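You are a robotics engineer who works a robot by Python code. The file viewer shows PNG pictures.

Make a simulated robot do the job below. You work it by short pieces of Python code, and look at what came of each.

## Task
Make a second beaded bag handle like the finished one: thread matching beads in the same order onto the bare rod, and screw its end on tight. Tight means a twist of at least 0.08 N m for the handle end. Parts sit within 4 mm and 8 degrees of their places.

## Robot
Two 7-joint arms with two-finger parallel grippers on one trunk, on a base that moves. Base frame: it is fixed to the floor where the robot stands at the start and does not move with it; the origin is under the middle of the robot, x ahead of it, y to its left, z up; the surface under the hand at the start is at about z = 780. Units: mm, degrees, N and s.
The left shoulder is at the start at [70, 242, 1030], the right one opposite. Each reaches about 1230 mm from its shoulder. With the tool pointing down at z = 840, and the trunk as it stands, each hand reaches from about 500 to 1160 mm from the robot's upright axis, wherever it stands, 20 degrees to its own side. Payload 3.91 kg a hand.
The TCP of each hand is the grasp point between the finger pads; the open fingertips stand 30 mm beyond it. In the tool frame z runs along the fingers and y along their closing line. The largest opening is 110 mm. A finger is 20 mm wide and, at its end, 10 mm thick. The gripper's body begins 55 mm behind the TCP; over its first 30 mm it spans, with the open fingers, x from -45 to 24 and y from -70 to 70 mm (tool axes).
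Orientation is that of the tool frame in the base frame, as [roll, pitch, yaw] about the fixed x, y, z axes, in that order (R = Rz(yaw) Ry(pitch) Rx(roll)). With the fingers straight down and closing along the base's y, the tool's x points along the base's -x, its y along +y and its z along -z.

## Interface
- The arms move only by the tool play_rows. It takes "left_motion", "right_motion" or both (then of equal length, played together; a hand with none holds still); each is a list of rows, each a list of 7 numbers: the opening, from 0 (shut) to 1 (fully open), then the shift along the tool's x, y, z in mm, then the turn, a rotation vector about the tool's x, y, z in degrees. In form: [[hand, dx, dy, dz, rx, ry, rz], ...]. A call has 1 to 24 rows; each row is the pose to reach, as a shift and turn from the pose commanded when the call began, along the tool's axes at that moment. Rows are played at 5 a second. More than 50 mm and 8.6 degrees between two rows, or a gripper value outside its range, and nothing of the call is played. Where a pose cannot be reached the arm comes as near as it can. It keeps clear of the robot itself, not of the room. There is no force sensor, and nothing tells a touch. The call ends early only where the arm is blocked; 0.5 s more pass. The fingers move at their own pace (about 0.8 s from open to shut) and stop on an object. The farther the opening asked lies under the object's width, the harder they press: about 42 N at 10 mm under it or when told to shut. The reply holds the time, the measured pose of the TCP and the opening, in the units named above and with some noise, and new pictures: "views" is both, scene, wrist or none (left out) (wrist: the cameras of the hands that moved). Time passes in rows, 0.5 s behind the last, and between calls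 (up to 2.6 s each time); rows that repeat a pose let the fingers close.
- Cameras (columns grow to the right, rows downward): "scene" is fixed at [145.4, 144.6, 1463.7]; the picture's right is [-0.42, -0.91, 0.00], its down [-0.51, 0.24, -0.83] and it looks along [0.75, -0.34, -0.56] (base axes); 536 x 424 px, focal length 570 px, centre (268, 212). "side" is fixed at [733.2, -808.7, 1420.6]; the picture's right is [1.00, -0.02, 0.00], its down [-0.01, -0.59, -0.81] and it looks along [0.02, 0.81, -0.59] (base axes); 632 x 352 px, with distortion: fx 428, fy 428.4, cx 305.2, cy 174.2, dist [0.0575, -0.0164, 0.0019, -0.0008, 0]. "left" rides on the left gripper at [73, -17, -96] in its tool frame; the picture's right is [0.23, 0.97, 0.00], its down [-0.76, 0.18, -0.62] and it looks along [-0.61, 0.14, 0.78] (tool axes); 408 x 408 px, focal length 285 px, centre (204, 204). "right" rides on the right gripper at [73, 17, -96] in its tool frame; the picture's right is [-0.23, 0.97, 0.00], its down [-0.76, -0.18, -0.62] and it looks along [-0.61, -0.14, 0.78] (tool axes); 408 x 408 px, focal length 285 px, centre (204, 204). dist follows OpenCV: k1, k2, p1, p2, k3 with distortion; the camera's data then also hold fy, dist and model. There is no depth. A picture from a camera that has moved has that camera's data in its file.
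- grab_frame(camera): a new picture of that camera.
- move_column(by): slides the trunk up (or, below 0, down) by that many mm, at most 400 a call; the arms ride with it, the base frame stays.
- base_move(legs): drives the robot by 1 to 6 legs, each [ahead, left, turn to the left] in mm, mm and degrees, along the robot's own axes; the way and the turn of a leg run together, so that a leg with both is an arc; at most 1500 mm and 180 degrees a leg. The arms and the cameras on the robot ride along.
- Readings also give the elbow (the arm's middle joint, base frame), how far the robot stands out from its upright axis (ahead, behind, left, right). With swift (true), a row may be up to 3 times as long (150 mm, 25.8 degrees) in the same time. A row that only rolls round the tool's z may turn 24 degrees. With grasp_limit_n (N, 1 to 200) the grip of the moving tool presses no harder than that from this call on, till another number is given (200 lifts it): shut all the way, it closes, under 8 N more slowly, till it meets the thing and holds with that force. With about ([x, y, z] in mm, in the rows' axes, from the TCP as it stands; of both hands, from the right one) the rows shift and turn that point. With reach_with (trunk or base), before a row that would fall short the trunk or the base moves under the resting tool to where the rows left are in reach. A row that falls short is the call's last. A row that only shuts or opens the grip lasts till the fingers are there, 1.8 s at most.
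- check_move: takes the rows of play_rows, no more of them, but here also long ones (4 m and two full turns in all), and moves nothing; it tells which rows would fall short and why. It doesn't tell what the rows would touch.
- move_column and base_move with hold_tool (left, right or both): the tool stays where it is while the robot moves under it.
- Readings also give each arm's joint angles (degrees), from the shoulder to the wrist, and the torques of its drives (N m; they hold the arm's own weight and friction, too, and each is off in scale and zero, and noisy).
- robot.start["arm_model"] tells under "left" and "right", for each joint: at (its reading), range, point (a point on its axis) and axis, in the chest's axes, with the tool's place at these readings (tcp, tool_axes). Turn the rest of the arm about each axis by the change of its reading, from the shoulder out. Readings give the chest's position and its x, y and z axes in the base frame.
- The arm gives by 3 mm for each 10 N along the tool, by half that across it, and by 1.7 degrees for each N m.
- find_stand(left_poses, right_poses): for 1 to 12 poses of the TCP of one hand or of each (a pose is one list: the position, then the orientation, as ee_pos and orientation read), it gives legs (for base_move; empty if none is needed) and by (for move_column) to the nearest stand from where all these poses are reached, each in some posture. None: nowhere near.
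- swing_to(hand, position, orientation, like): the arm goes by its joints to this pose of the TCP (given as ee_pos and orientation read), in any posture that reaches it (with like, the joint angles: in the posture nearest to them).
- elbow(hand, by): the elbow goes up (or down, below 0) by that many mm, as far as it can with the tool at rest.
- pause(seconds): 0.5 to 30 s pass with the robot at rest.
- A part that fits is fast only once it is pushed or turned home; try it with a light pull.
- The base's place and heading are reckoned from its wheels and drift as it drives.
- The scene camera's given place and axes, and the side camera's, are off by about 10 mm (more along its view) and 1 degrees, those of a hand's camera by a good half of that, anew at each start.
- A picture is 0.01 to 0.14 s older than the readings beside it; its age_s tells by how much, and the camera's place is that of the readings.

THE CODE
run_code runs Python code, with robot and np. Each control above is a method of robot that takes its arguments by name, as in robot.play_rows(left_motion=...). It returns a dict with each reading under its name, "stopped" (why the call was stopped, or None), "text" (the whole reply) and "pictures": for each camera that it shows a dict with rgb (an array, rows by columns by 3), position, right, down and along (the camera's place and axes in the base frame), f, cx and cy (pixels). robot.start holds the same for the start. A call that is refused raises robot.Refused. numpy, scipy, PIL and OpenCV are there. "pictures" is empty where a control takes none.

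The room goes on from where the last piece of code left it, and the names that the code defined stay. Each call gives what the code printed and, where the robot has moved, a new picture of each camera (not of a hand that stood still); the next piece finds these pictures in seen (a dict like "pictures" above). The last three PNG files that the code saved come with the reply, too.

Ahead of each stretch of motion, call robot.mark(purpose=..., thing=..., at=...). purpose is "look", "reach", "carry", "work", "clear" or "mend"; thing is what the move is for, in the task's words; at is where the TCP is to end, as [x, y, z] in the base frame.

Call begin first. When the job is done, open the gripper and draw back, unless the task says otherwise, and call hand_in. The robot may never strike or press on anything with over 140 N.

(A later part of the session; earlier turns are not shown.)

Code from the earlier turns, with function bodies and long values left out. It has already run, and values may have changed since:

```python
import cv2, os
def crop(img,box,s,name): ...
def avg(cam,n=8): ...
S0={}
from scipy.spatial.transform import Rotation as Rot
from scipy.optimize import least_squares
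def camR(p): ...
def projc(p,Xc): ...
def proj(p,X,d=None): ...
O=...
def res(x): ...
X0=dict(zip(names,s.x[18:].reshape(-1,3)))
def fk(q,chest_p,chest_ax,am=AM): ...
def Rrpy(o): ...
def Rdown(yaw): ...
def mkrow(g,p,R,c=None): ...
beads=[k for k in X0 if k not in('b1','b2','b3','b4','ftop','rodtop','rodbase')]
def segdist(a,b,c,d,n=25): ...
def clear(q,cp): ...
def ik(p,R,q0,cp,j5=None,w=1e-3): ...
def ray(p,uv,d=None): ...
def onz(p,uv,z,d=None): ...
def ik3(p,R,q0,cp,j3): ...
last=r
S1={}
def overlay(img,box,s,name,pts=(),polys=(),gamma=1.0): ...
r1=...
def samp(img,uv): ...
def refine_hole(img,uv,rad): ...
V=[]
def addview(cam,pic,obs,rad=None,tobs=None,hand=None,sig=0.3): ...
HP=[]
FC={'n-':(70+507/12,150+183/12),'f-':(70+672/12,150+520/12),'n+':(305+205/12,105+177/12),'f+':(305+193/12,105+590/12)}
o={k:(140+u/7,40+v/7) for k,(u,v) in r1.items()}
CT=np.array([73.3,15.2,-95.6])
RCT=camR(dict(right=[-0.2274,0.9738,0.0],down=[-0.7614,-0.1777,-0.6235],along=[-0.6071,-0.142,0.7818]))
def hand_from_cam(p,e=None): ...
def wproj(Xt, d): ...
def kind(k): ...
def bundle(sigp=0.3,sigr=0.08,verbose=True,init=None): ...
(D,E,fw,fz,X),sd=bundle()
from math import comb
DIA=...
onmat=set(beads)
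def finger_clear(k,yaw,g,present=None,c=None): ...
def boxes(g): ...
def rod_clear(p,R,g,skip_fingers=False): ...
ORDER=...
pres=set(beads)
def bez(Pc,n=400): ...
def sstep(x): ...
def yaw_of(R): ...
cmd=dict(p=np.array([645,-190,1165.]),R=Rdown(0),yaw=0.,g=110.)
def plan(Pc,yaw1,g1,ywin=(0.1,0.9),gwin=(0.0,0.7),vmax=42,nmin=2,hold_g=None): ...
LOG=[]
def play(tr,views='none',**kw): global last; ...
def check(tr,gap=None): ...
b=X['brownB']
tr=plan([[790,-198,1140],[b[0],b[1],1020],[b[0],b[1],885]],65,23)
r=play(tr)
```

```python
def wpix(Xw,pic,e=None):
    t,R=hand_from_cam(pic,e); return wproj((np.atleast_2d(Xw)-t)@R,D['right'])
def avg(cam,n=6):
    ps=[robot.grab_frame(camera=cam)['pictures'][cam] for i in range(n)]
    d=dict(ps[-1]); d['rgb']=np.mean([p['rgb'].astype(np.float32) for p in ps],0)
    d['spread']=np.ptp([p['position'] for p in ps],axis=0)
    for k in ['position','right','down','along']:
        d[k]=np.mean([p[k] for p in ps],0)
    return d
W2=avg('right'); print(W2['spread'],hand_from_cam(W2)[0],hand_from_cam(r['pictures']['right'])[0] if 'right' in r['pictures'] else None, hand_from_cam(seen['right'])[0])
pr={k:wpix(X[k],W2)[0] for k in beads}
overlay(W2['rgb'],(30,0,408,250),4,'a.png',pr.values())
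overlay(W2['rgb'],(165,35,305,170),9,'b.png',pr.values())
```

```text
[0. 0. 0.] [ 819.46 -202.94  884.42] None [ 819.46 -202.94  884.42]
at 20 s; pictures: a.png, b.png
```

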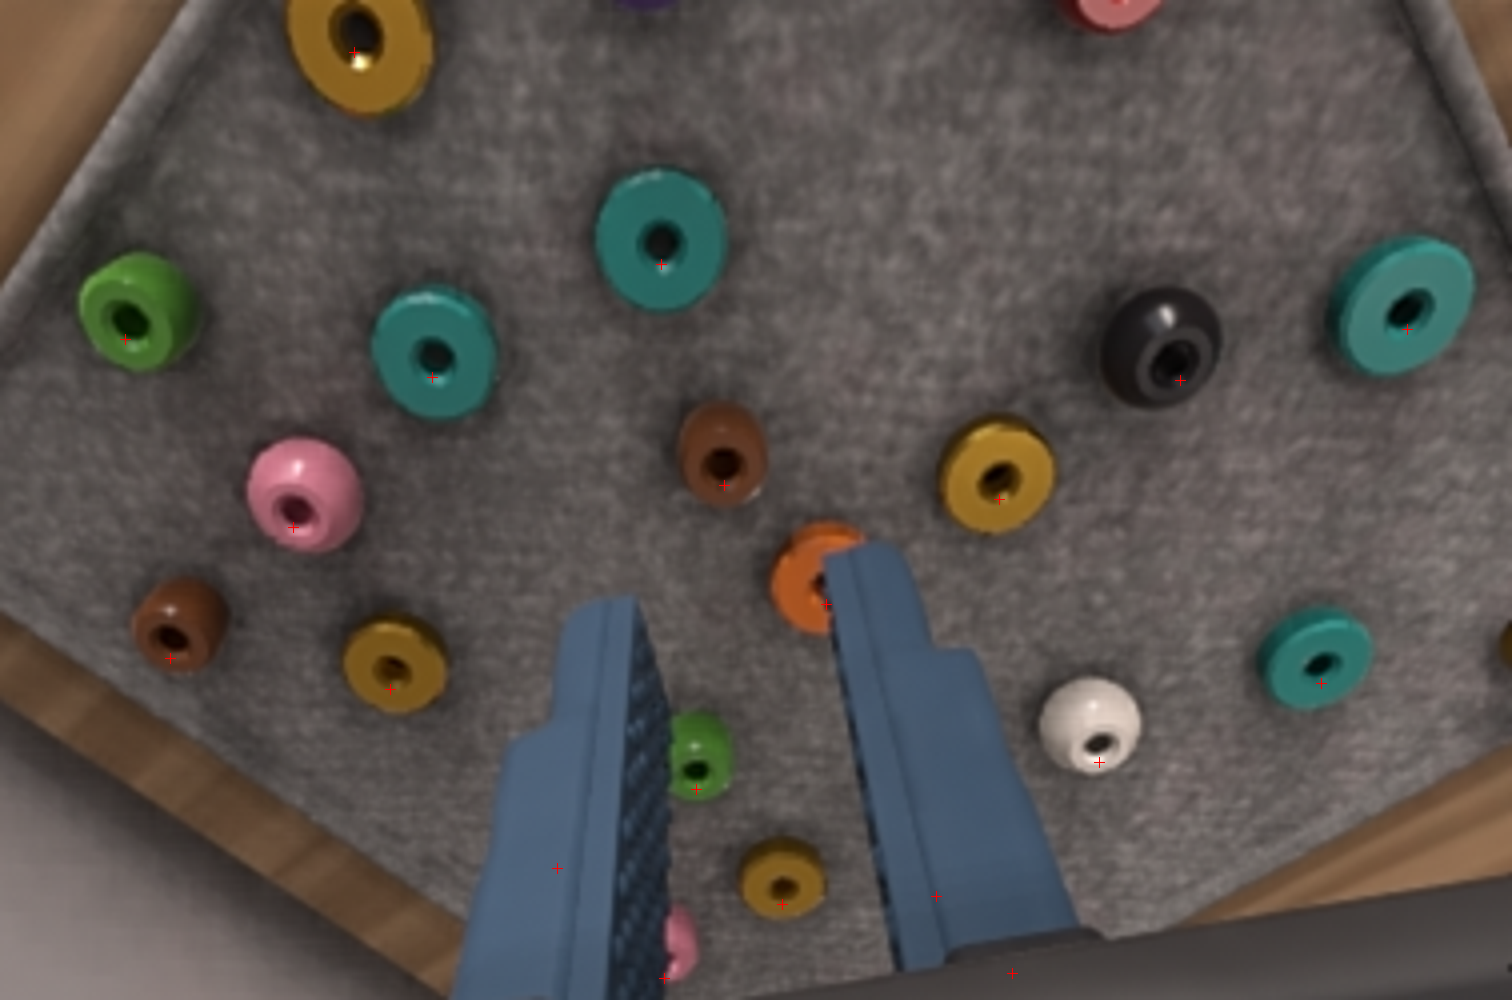

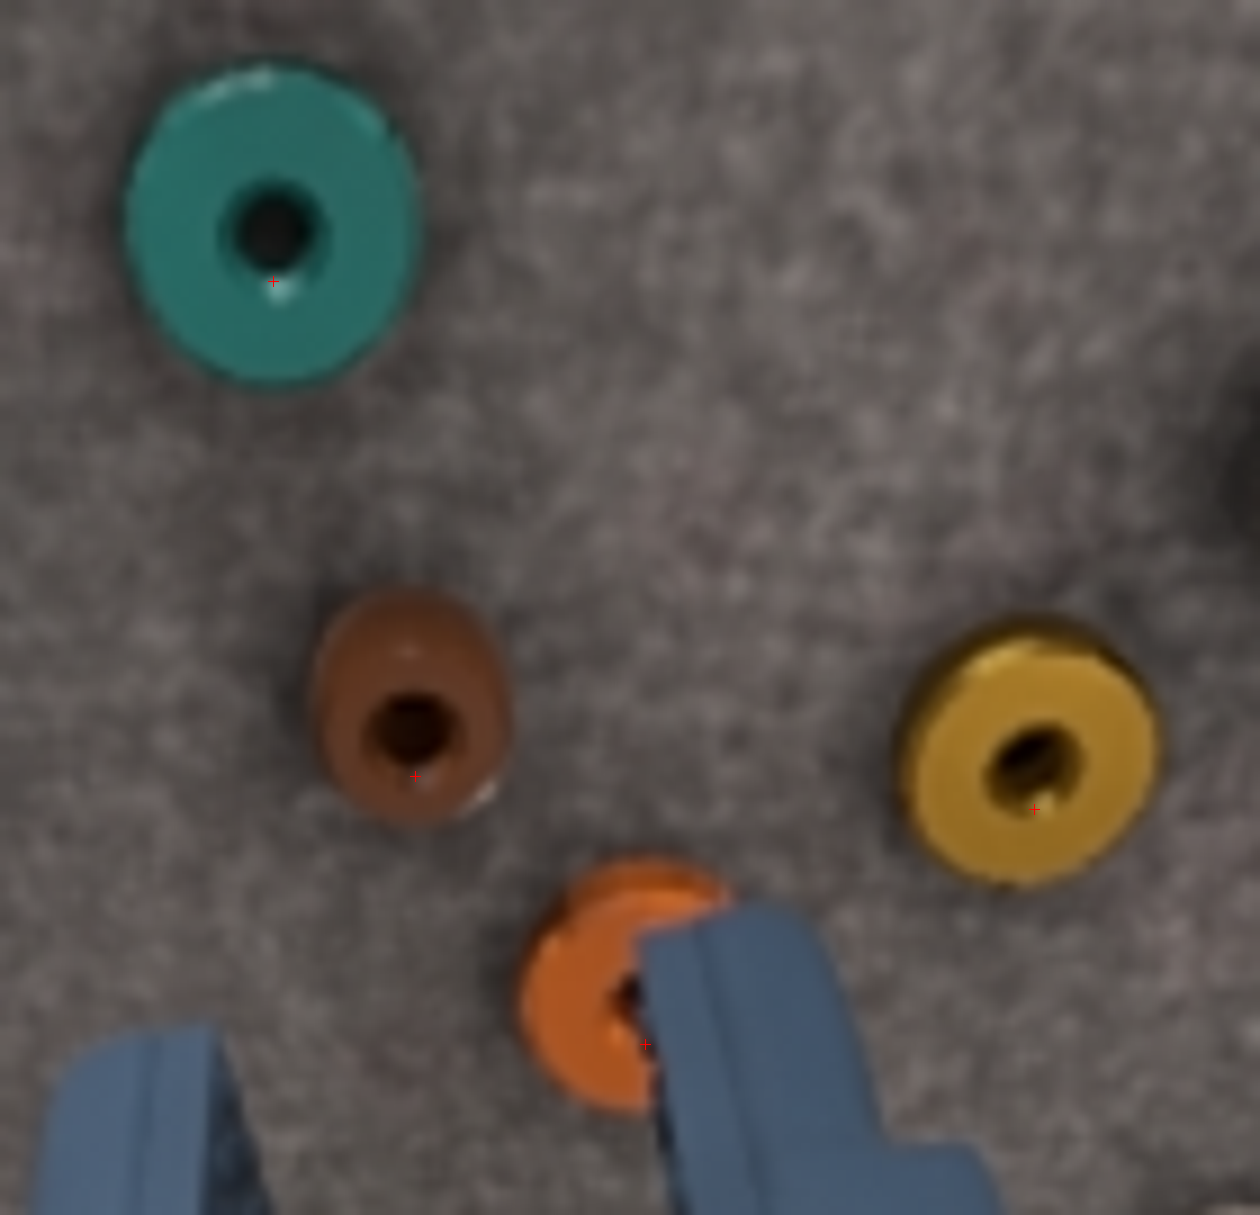

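```python
r2=dict(goldB=(357,31),tealB=(661,242),tealA=(435,357),greenA=(130,320),pinkB=(296,511),brownA=(172,637),goldA=(394,668),brownB=(723,465),goldE=(1000,479),black=(1176,358),tealD=(1409,311),tealC=(1321,664),whiteB=(1099,742),greenB=(696,769),goldC=(784,885))
o={k:(30+u/4,v/4) for k,(u,v) in r2.items()}
for k in o: print(k,(refine_hole(W2['rgb'],o[k],6)-o[k]).round(2),end='; ')
HP.append(W2)
addview('right',W2,o,None,tobs={'n-':((165+212/9,35+1022/9),23.4),'n+':((165+637/9,35+937/9),23.4)},hand=2,sig=0.4)
(D,E,fw,fz,X),sd=bundle(0.4,0.1)
print(D,E,fw,fz); print(sd[0])
for k in X: print(k,X[k],sd[4][k])
```

```text
goldB [ 1.26 -0.18]; tealB [0.39 0.03]; tealA [ 0.27 -0.19]; greenA [0.07 0.3 ]; pinkB [-0.06 -0.19]; brownA [-0.02  0.27]; goldA [-0.    0.11]; brownB [ 0.34 -0.29]; goldE [-0.47 -0.2 ]; black [-0.98  1.04]; tealD [-0.71 -0.19]; tealC [-0.17  0.23]; whiteB [0.1  0.43]; greenB [0.13 0.36]; goldC [-0.14  0.71]; 0 scene rms 0.17 []
1 side rms 0.19 []
2 right rms 0.16 []
3 right rms 0.2 []
4 scene rms 0.58 [('n+', [1.3, -0.4])]
5 side rms 0.85 [('f+', [-1.0, -0.6])]
6 right rms 0.39 [('n-', [1.0, -0.0]), ('n+', [-1.8, -0.2])]
{'scene': array([ 3.83, -0.06, 22.18, -1.11,  0.06,  0.47]), 'side': array([ 2.84,  0.35, -1.96, -0.55, -0.01,  0.26]), 'right': array([-4.41,  3.46, -7.39, -0.11,  0.04,  0.23])} [[-0.09  0.02  0.11  0.06  0.02  0.02]
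 [-0.26 -0.21 -0.75 -0.14  0.09 -0.01]
 [ 0.35  0.21  0.55  0.1  -0.06 -0.04]] 9.672943103692136 30.07165337438493
{'scene': array([1.65, 1.65, 2.11, 0.1 , 0.11, 0.11]), 'side': array([2.34, 2.47, 1.88, 0.16, 0.16, 0.11]), 'right': array([0.34, 0.52, 0.59, 0.11, 0.11, 0.07])}
b1 [ 629.82 -121.03  810.76] [1.   1.01 2.02]
b2 [ 633.98 -190.66  808.99] [1.02 1.04 2.01]
b3 [ 578.1  -193.46  809.88] [1.36 1.36 1.99]
b4 [ 574.29 -122.77  811.11] [1.43 1.36 2.09]
black [ 751.08 -172.81  798.42] [0.7  0.84 1.64]
brownA [ 923.61 -242.73  795.32] [0.83 0.58 1.23]
brownB [ 820.01 -203.7   795.41] [0.57 0.52 1.21]
cap [ 836.11 -110.3   810.35] [1.82 1.53 2.21]
ftop [ 626.72 -431.95 1063.03] [1.28 1.55 1.46]
goldA [ 899.48 -209.77  789.32] [0.75 0.58 1.19]
goldB [ 823.57 -285.62  789.47] [0.58 0.47 1.17]
goldC [ 872.37 -112.17  789.39] [0.71 0.7  1.18]
goldD [841.76 -56.85 789.41] [0.77 0.77 1.19]
goldE [ 783.87 -168.48  789.58] [0.53 0.54 1.16]
goldF [710.48 -65.61 789.58] [0.62 0.7  1.18]
greenA [ 879.87 -282.15  795.51] [0.7  0.51 1.21]
greenB [ 864.62 -155.08  795.46] [0.67 0.62 1.21]
orange [ 820.34 -170.41  789.19] [0.66 0.59 1.27]
pinkA [ 900.95 -158.    797.13] [0.78 0.66 1.26]
pinkB [ 883.55 -244.98  797.21] [0.73 0.53 1.25]
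pinkbarrel [ 905.39 -115.8   796.13] [0.84 0.73 1.39]
purple [ 782.86 -269.47  798.22] [0.64 0.58 1.4 ]
red [ 734.52 -225.43  796.25] [0.55 0.51 1.2 ]
rodbase [ 604.08 -156.51  817.7 ] [0.68 0.7  1.91]
rodtop [ 604.48 -156.21 1040.32] [0.42 0.44 1.  ]
tealA [ 847.97 -247.11  789.82] [0.62 0.49 1.16]
tealB [ 806.85 -236.89  789.87] [0.55 0.47 1.15]
tealC [751.88 -93.27 789.79] [0.56 0.66 1.14]
tealD [ 716.7  -152.32  789.98] [0.52 0.55 1.13]
tealround [901.81 -67.73 797.13] [0.93 0.8  1.38]
whiteA [ 743.42 -287.4   797.88] [0.56 0.5  1.16]
whiteB [ 795.06 -110.11  797.63] [0.58 0.66 1.15]
at 20 s; pictures: none, as the robot has not moved
```

```python
b=X['brownB']
tr=plan([[b[0]+0.6,b[1]+0.4,860],[b[0]+0.6,b[1]+0.4,818.5]],65,23,vmax=22)
r=play(tr,views='wrist'); print(hand_from_cam(r['pictures']['right'])[0])
W3=avg('right'); print(W3['spread'],hand_from_cam(W3)[0])
pr={k:wpix(X[k],W3)[0] for k in beads}
overlay(W3['rgb'],(0,0,408,260),3.5,'a.png',pr.values())
overlay(W3['rgb'],(155,105,275,215),10,'b.png',pr.values())
```

```text
t=21.6 n=5 cmd=[ 820.61 -203.3   818.5 ] y=65.0 err=[ 0.4 -1.5  1.4] rot=[-0.1   0.27 -0.1 ] gap=23.4 q=[81.2, 29.9, -124.3, 79.3, 88.4, -50.4, -12.4] stopped=None
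[ 820.2  -204.46  818.76]
[0. 0. 0.] [ 820.2  -204.46  818.76]
at 22 s; pictures: scene, right, side, a.png, b.png
```

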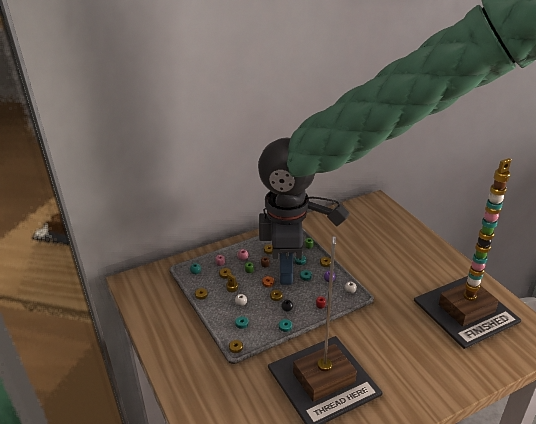

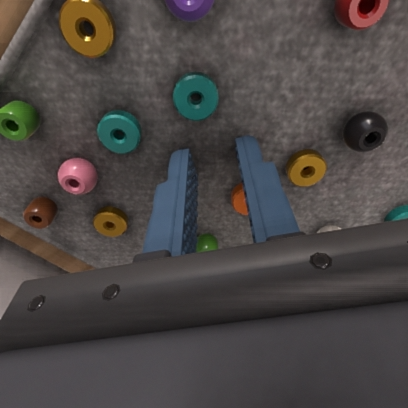

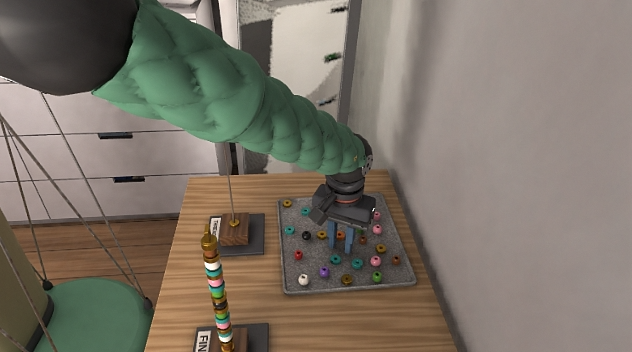

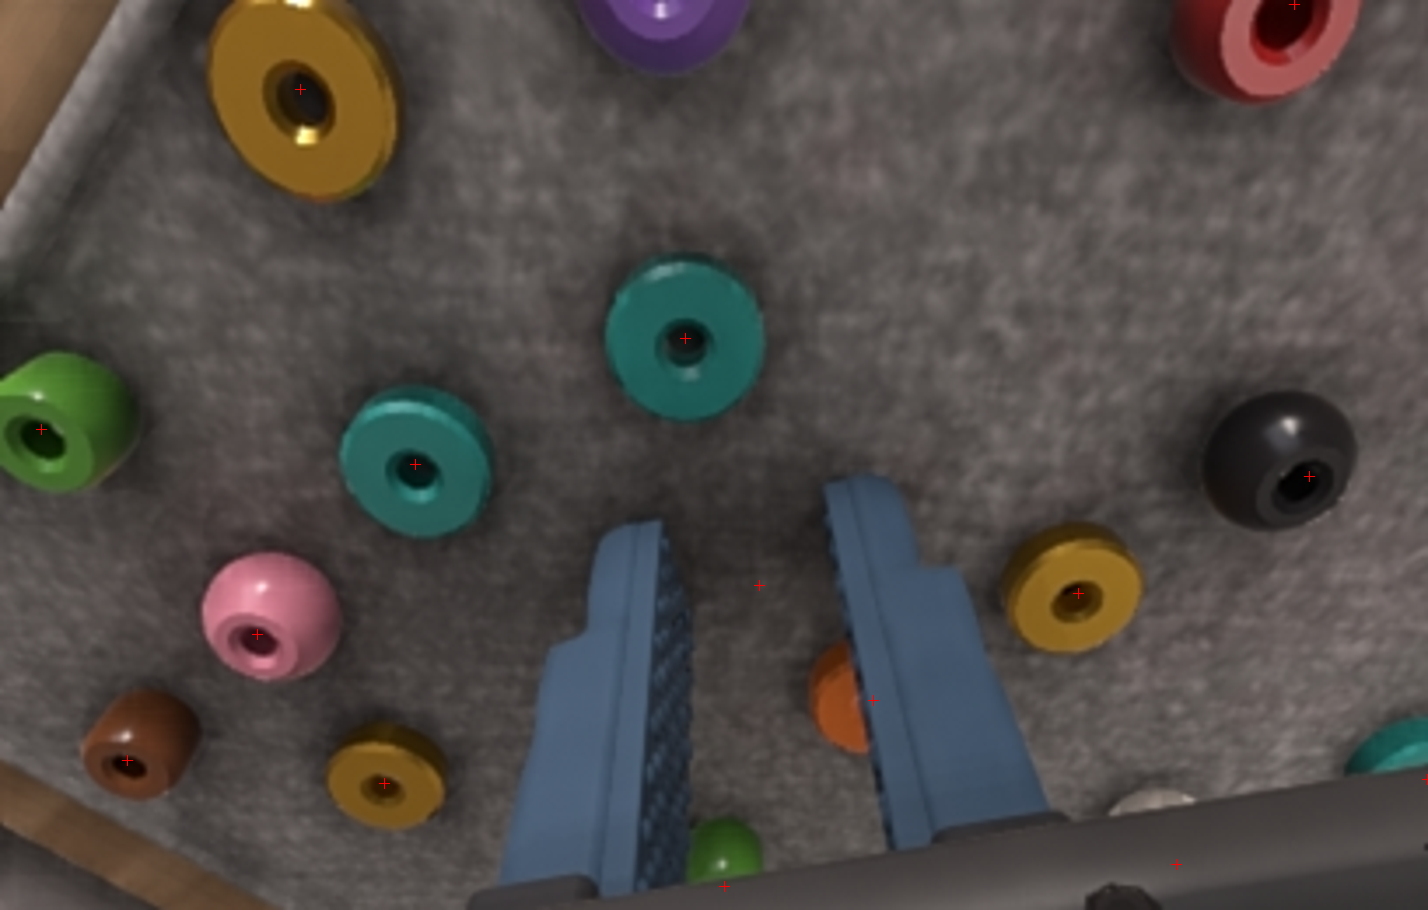

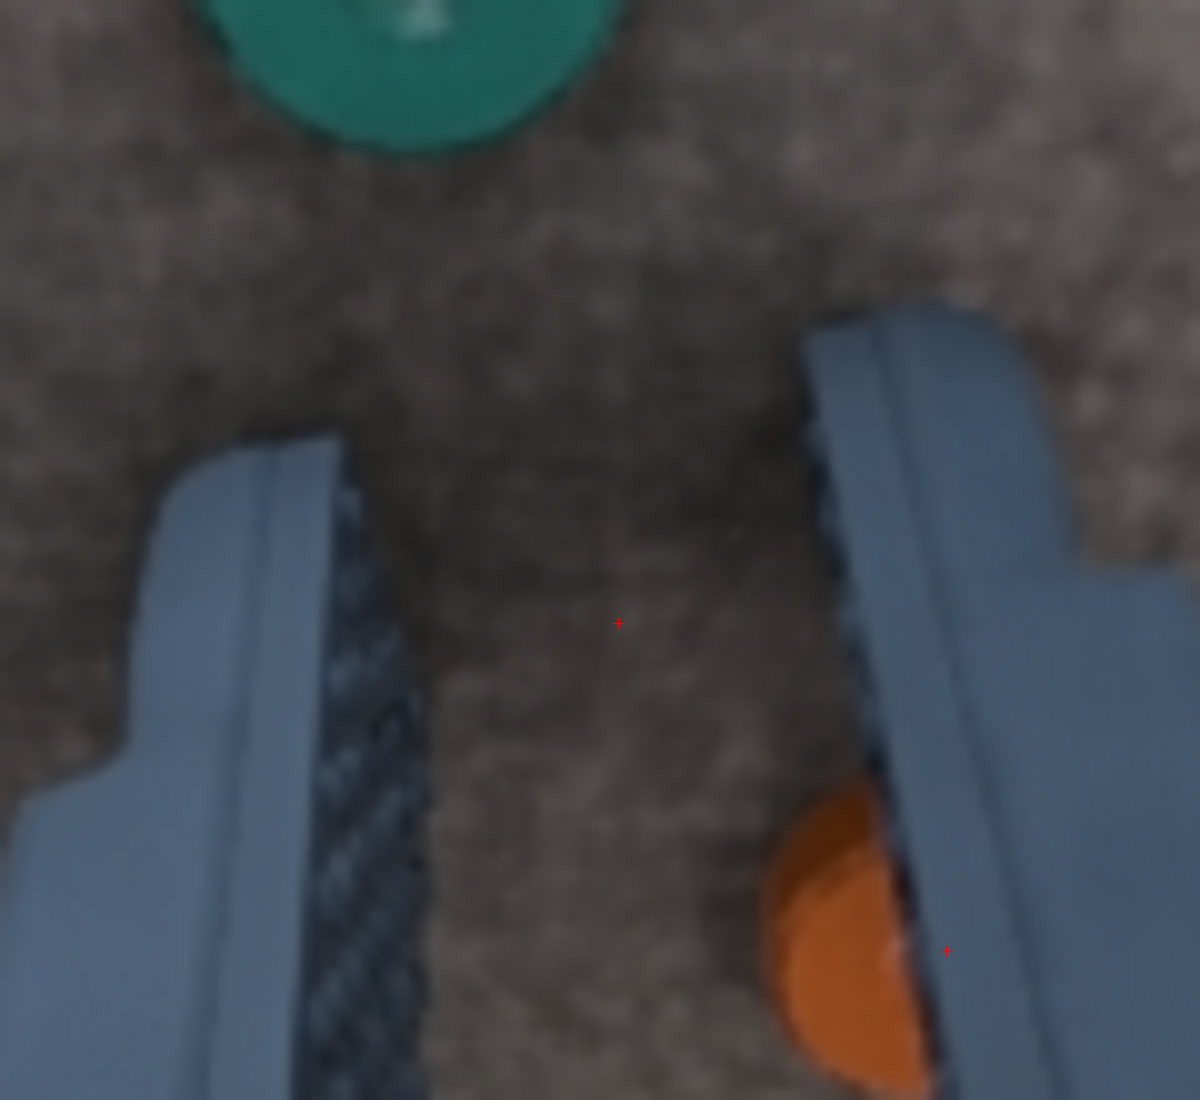

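```python
A=avg('scene'); B=avg('side')
overlay(A['rgb'],(180,215,370,365),7,'a.png',[proj(A,X[k],D['scene'])[0] for k in beads])
overlay(B['rgb'],(270,185,420,300),8,'b.png',[proj(B,X[k],D['side'])[0] for k in beads])
print(r['text'])
```

```text
time: 21.6
left_ee_pos: [621.2, 160.0, 1517.9]
left_orientation: [179.9, -0.1, 179.9]
left_finger_gap: 109.7
left_joint angles: [96.2, 43.5, -63.2, 116.6, -71.2, 115.1, -101.6]
left_joint torques: [42.64, -4.95, 18.2, -4.03, 0.04, -0.3, 0.37]
left_elbow: [480.0, 589.9, 1494.7]
right_ee_pos: [821.0, -204.8, 819.9]
right_orientation: [179.8, -0.2, -115.1]
right_finger_gap: 23.4
right_joint angles: [81.2, 29.9, -124.3, 79.3, 88.4, -50.4, -12.4]
right_joint torques: [49.59, 1.23, 16.34, -2.47, -0.02, 0.15, 0.04]
right_elbow: [544.9, -485.2, 1335.9]
right joints allow a turn about the tool's z of: [180.0, -150.0]
trunk travel left (down, up): [-875.0, 65.0]
robot x, y, heading: [-2.9, 0.4, -0.1]
stands out: [890.0, 270.0, 684.0, 586.0]
chest position: [15.5, 0.9, 1429.4]
chest axes: [[0.9999, 0.0, -0.0105], [0.0, 1.0, -0.0003], [0.0105, 0.0003, 0.9999]]
at 22 s; pictures: a.png, b.png
```

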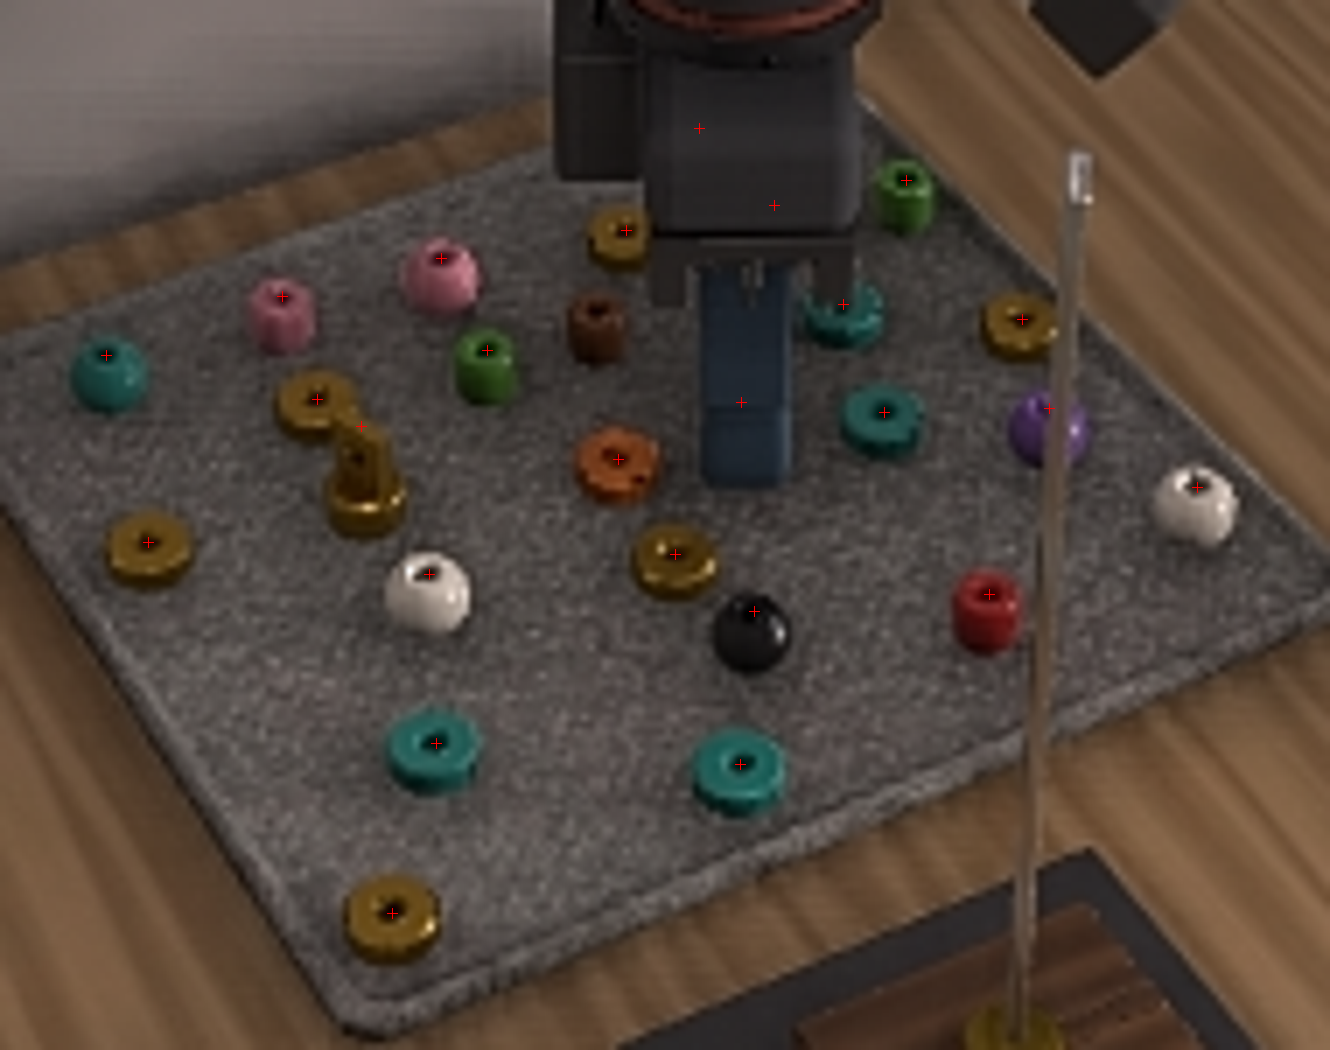

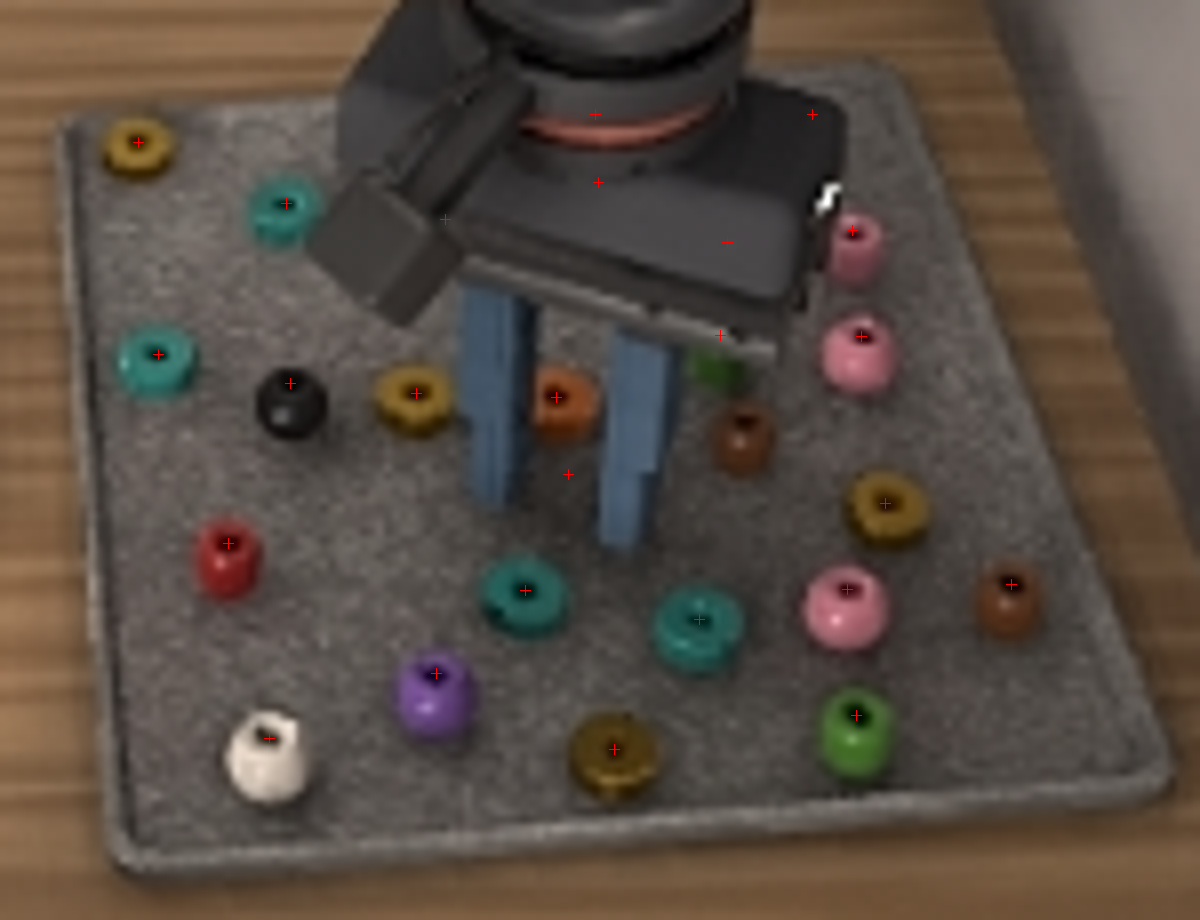

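```python
r3=dict(goldB=(303,94),tealB=(686,344),tealA=(414,471),greenA=(42,438),pinkB=(258,641),brownA=(128,766),goldA=(383,789),goldE=(1077,599),black=(1299,484))
HP.append(W3)
addview('right',W3,{k:(u/3.5,v/3.5) for k,(u,v) in r3.items()},None,tobs={'n-':((155+342/10,105+434/10),23.4),'n+':((155+805/10,105+338/10),23.4)},hand=3,sig=0.4)
for v in V:
    if 'brownB' in v['obs']: v['obs']['brownOld']=v['obs'].pop('brownB')
X0['brownOld']=X0['brownB']
beads_all=beads
addview('scene',A,{'brownB':(180+597/7,215+309/7)},2.2)
addview('side',B,{'brownB':(270+745/8,185+420/8)},2.0)
import inspect
def bundle(sigp=0.3,sigr=0.08,verbose=True):
    names=sorted({k for v in V for k in v['obs']}); cams=['scene','side','right']; nh=len(HP)
    def unpack(x):
        D={c:x[6*i:6*i+6] for i,c in enumerate(cams)}; E=x[18:18+6*nh].reshape(-1,6); fw,fz,fg=x[18+6*nh:21+6*nh]
        return D,E,fw,fz,dict(zip(names,x[21+6*nh:].reshape(-1,3))),fg
    def res(x,rep=False):
        D,E,fw,fz,X,fg=unpack(x); r=[]
        for iv,v in enumerate(V):
            ks=list(v['obs']); Pw=[X[k] for k in ks]; uv=[v['obs'][k] for k in ks]
            if v['hand'] is not None: t,R=hand_from_cam(HP[v['hand']],E[v['hand']])
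            for k,(u,g) in v['tobs'].items():
                Pw.append(t+R@np.array([fw if k[0]=='n' else -fw,(g+fg)/2*(1 if k[1]=='+' else -1),fz])); uv.append(u); ks.append(k)
            Pw=np.array(Pw)
            e=(wproj((Pw-t)@R,D['right']) if v['cam']=='right' else proj(v['pic'],Pw,D[v['cam']]))-np.array(uv)
            sg=np.array([v['sig']*(3 if k in('b1','b2','b3','b4','cap','ftop','black','rodbase') else 1) for k in ks])
            if rep: print(iv,v['cam'],'rms',np.sqrt((e**2).mean()).round(2),[(k,ee.round(1).tolist()) for k,ee in zip(ks,e) if np.linalg.norm(ee)>0.7])
            r+=list((e/sg[:,None]).ravel())
        for c in cams: r+=list(D[c]/((0.6 if c=='right' else 1)*np.array([7,7,12,.7,.7,.7])))
        r+=list((E/np.array([sigp]*3+[sigr]*3)).ravel())+[(fw-10)/0.5,(fz-30)/0.7,(fg-1)/1]
        for kd in ['gold','teal','pink','white','green','brown']:
            z=np.array([X[k][2] for k in names if kind(k)==kd]); r+=list((z-z.mean())/0.3)
        r+=list((X['rodtop']-X['rodbase'])[:2]/0.7)
        return np.array(r)
    x0=np.r_[D['scene'],D['side'],D['right'],np.zeros(6*nh),10,30,1,np.array([X.get(k,X0.get(k,[750,-150,800])) for k in names]).ravel()]
    s=least_squares(res,x0,loss='soft_l1',f_scale=2,x_scale='jac')
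    if verbose: res(s.x,True)
    cov=np.linalg.inv(s.jac.T@s.jac); sd=unpack(np.sqrt(np.diag(cov)))
    return unpack(s.x),sd
(D,E,fw,fz,X,fg),sd=bundle(0.4,0.1)
print(D,E,fw,fz,fg); print(sd[0])
for k in ['brownB','brownOld','goldE','tealB','pinkB','greenA','whiteB','black','rodtop']: print(k,X[k],sd[4][k])
# mat height by texture
def orth(pic,e,z,c,h=9,st=0.4):
    a=np.arange(-h,h,st); G=np.stack(np.meshgrid(a+c[0],a+c[1]),-1); Pw=np.c_[G.reshape(-1,2),np.full(len(a)**2,z)]
    im=samp(pic['rgb'].mean(2),wpix(Pw,pic,e)).reshape(len(a),len(a))
    im=im-cv2.GaussianBlur(im,(0,0),6); return (im-im.mean())/im.std()
for c in [(770,-215),(770,-240),(830,-262),(775,-195),(845,-272)]:
    zs=np.arange(776,792,0.25); n=[(orth(W2,E[2],z,c)*orth(W3,E[3],z,c)).mean() for z in zs]
    print(c,zs[np.argmax(n)],round(max(n),2))
print([(y,round(finger_clear('brownB',y,23))) for y in range(-90,100,15)])
```

```text
0 scene rms 0.17 []
1 side rms 0.19 []
2 right rms 0.19 []
3 right rms 0.21 []
4 scene rms 0.27 []
5 side rms 0.4 []
6 right rms 0.27 [('black', [-0.6, 0.7])]
7 right rms 0.31 [('black', [0.9, -0.3]), ('n-', [-0.6, 0.4])]
8 scene rms 0.04 []
9 side rms 0.06 []
{'scene': array([ 3.29,  2.09, 21.04, -0.89,  0.12,  0.51]), 'side': array([ 2.26,  1.11, -2.78, -0.42,  0.  ,  0.2 ]), 'right': array([-4.59,  3.57, -9.6 , -0.19,  0.05,  0.24])} [[-0.06 -0.08  0.11  0.02  0.01  0.  ]
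 [-0.2  -0.31 -0.48 -0.17  0.09 -0.03]
 [ 0.5   0.58  0.67  0.12 -0.1  -0.04]
 [-0.19 -0.08 -0.2   0.    0.07  0.01]] 9.800353541573097 30.067885143062213 1.5597486422360103
{'scene': array([1.56, 1.57, 1.83, 0.1 , 0.1 , 0.1 ]), 'side': array([2.24, 2.41, 1.65, 0.15, 0.15, 0.1 ]), 'right': array([0.29, 0.51, 0.71, 0.1 , 0.1 , 0.07])}
brownB [ 866.46 -186.92  797.45] [0.68 0.65 1.06]
brownOld [ 819.72 -204.16  797.48] [0.46 0.45 1.05]
goldE [ 783.66 -168.9   791.53] [0.39 0.47 0.99]
tealB [ 806.55 -237.37  791.76] [0.41 0.39 1.01]
pinkB [ 883.21 -245.39  799.45] [0.6  0.44 1.08]
greenA [ 879.58 -282.52  797.68] [0.57 0.42 1.05]
whiteB [ 794.82 -110.39  799.49] [0.48 0.56 1.02]
black [ 751.25 -172.95  799.51] [0.51 0.78 1.37]
rodtop [ 603.84 -156.15 1041.12] [0.41 0.43 0.96]
(770, -215) 783.75 0.99
(770, -240) 783.25 0.92
(830, -262) 784.75 0.94
(775, -195) 783.75 0.98
(845, -272) 784.75 0.94
[(-90, 7), (-75, 11), (-60, 11), (-45, 6), (-30, 1), (-15, 1), (0, 2), (15, 2), (30, 0), (45, 4), (60, 8), (75, 6), (90, 7)]
at 22 s; pictures: none, as the robot has not moved
```

```python
MAT=784.2
def mat_clear(tr,k):
    pts=[(cmd['g'],cmd['p'],cmd['yaw'])]+list(tr); m=99
    for a,b in zip(pts[:-1],pts[1:]):
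        for f in np.linspace(0,1,6):
            g=a[0]+(b[0]-a[0])*f; p=a[1]+(b[1]-a[1])*f; y=a[2]+(b[2]-a[2])*f; R=Rdown(y)[:2,:2]
            for j in onmat:
                if j==k and g<DIA[kind(k)]+2: continue
                d=np.abs(R.T@(X[j][:2]-p[:2])); dx=max(d[0]-10,0); dy=max(d[1]-(g/2+10.5),g/2-d[1],0)
                lat=np.hypot(dx,dy)-DIA[kind(j)]/2; up=p[2]-30-(X[j][2]+1.5)
                m=min(m,max(lat,up))
    return m
b=X['brownB']; p0=cmd['p']; c=np.array([0.3,0.6])
tr=plan([[p0[0],p0[1],862],[p0[0]+5,p0[1],862],[*(b[:2]+c),868],[*(b[:2]+c),868],[*(b[:2]+c),816.5]],62,23,vmax=18)
print(mat_clear(tr,'brownB'),len(tr))
robot.mark(purpose="reach",thing="first bead (brown barrel), at its new place",at=[float(b[0]),float(b[1]),816.5])
if mat_clear(tr,'brownB')>2.5:
    r=play(tr,views='wrist')
    W4=avg('right'); print(hand_from_cam(W4)[0])
    pr={k:wpix(X[k],W4)[0] for k in beads}
    overlay(W4['rgb'],(0,0,408,260),3.5,'a.png',pr.values())
    overlay(W4['rgb'],(155,105,275,215),10,'b.png',pr.values())
```

```text
4.0383235264955015 10
t=24.6 n=10 cmd=[ 866.76 -186.32  816.5 ] y=62.0 err=[-0.9  1.1  1. ] rot=[-0.18  0.09  0.1 ] gap=23.4 q=[80.0, 26.0, -122.7, 71.5, 92.4, -51.8, -14.6] stopped=None
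[ 863.98 -187.09  816.03]
at 25 s; pictures: scene, right, side, a.png, b.png
```

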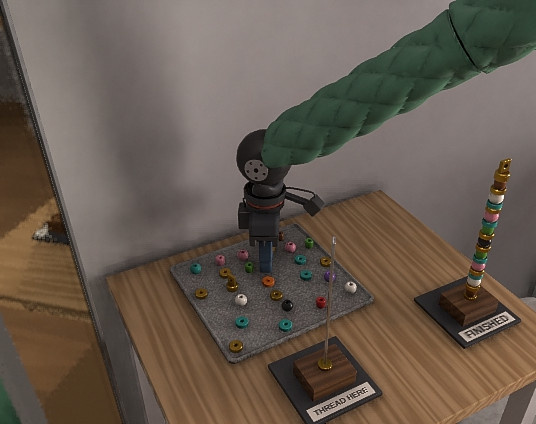

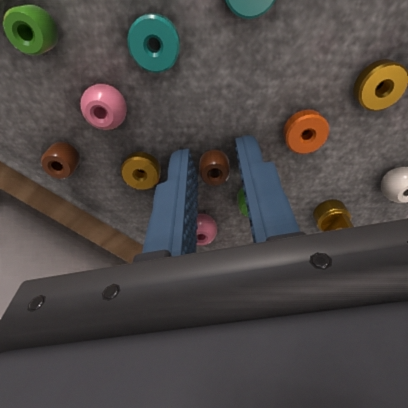

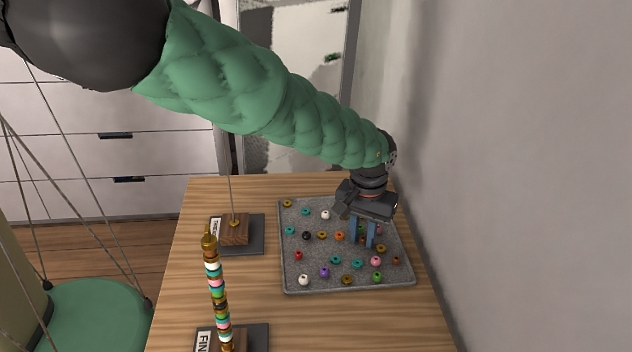

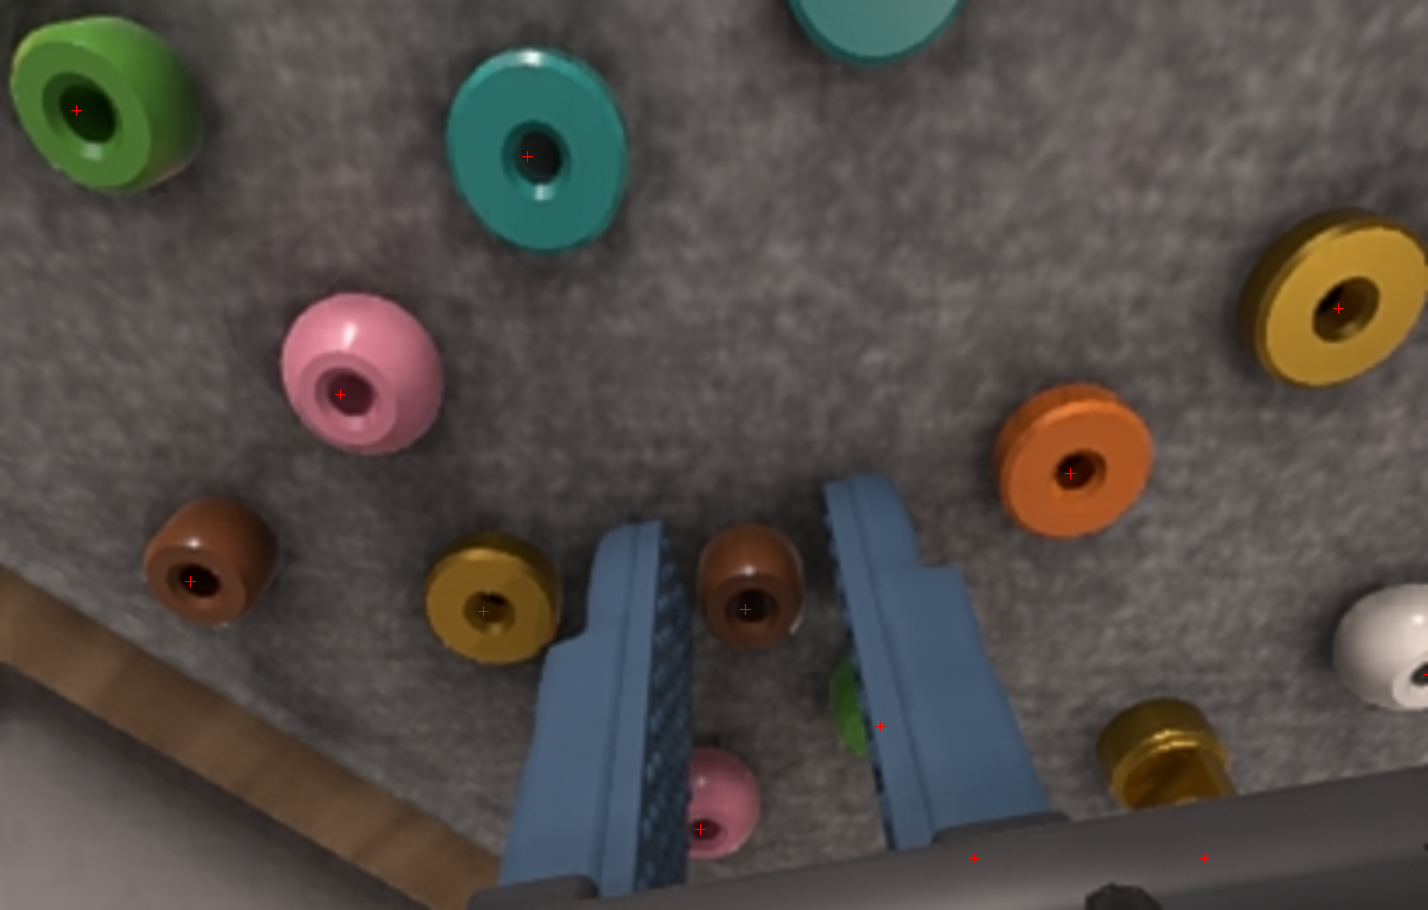

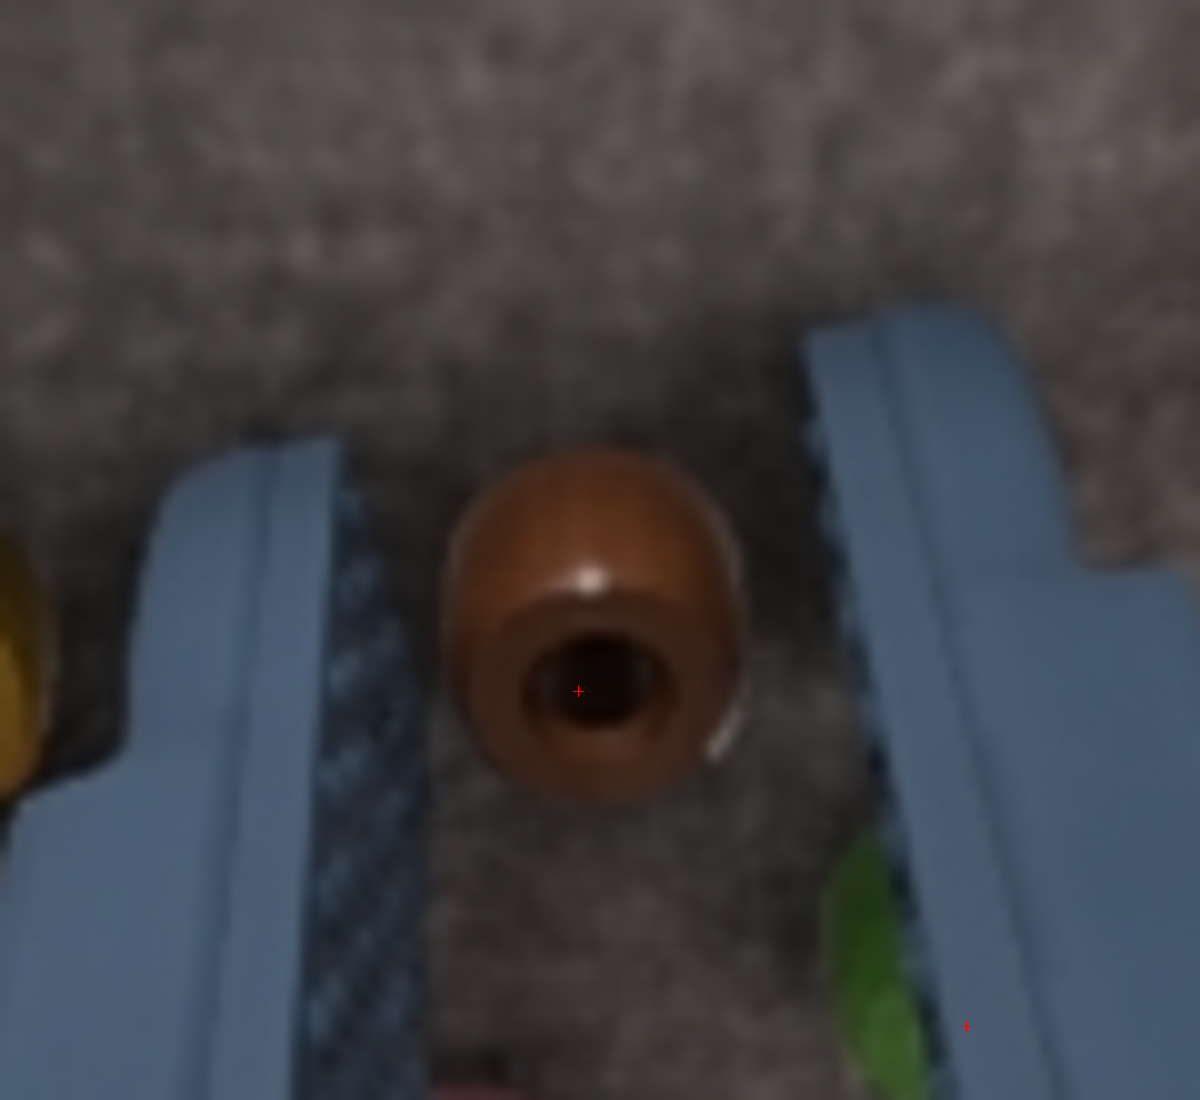

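```python
def wray(uv):
    d=D['right']; C=CT+RCT@d[:3]; R=RCT@Rot.from_rotvec(np.radians(d[3:6])).as_matrix()
    return C,R@np.array([(uv[0]-204)/284.8,(uv[1]-204)/284.8,1])
def wback(uv,z):
    C,v=wray(uv); return C+v*(z-C[2])/v[2]
r4=dict(greenA=(87,112),tealA=(539,155),pinkB=(350,394),brownA=(199,580),goldA=(491,609),orange=(1078,470),goldE=(1345,308),pinkA=(707,830))
o={k:(u/3.5,v/3.5) for k,(u,v) in r4.items()}; o['brownB']=(214.8,173.3)
HP.append(W4); addview('right',W4,o,None,hand=4,sig=0.4)
(D,E,fw,fz,X,fg),sd=bundle(0.6,0.1)
print(D['right'],E)
t,R=hand_from_cam(W4,E[4]); print(t,R.T@(X['brownB']-t),X['brownB'],X['rodtop'])
off=R.T@(X['brownB']-t)
if abs(off[1])<1.6 and abs(off[0])<2.5:
    r=play([(0,cmd['p'],cmd['yaw'])],views='wrist',grasp_limit_n=10)
    G1=avg('right')
    overlay(G1['rgb'],(155,105,275,215),10,'b.png')
```

```text
0 scene rms 0.17 []
1 side rms 0.19 []
2 right rms 0.19 []
3 right rms 0.21 []
4 scene rms 0.26 []
5 side rms 0.35 []
6 right rms 0.26 [('black', [-0.6, 0.6])]
7 right rms 0.32 [('black', [0.9, -0.4]), ('n-', [-0.6, 0.4])]
8 scene rms 0.11 []
9 side rms 0.02 []
10 right rms 0.12 []
[-4.76  3.66 -9.56 -0.16  0.1   0.24] [[-0.09 -0.17  0.17  0.01  0.    0.01]
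 [-0.38 -0.51 -0.85 -0.16  0.06 -0.02]
 [ 0.36  0.95  0.66  0.09 -0.07 -0.03]
 [-0.44  0.26 -0.26 -0.    0.06  0.02]
 [ 0.54 -0.32  0.25  0.01  0.01 -0.02]]
[ 864.52 -187.41  816.28] [-1.35 -1.07 18.91] [ 866.11 -186.75  797.37] [ 603.65 -156.29 1040.86]
t=26.0 n=1 cmd=[ 866.76 -186.32  816.5 ] y=62.0 err=[-1.4  1.2  0.7] rot=[-0.17  0.32  0.2 ] gap=15.3 q=[80.0, 25.9, -122.6, 71.4, 92.6, -52.1, -14.9] stopped=None
at 26 s; pictures: scene, right, side, b.png
```

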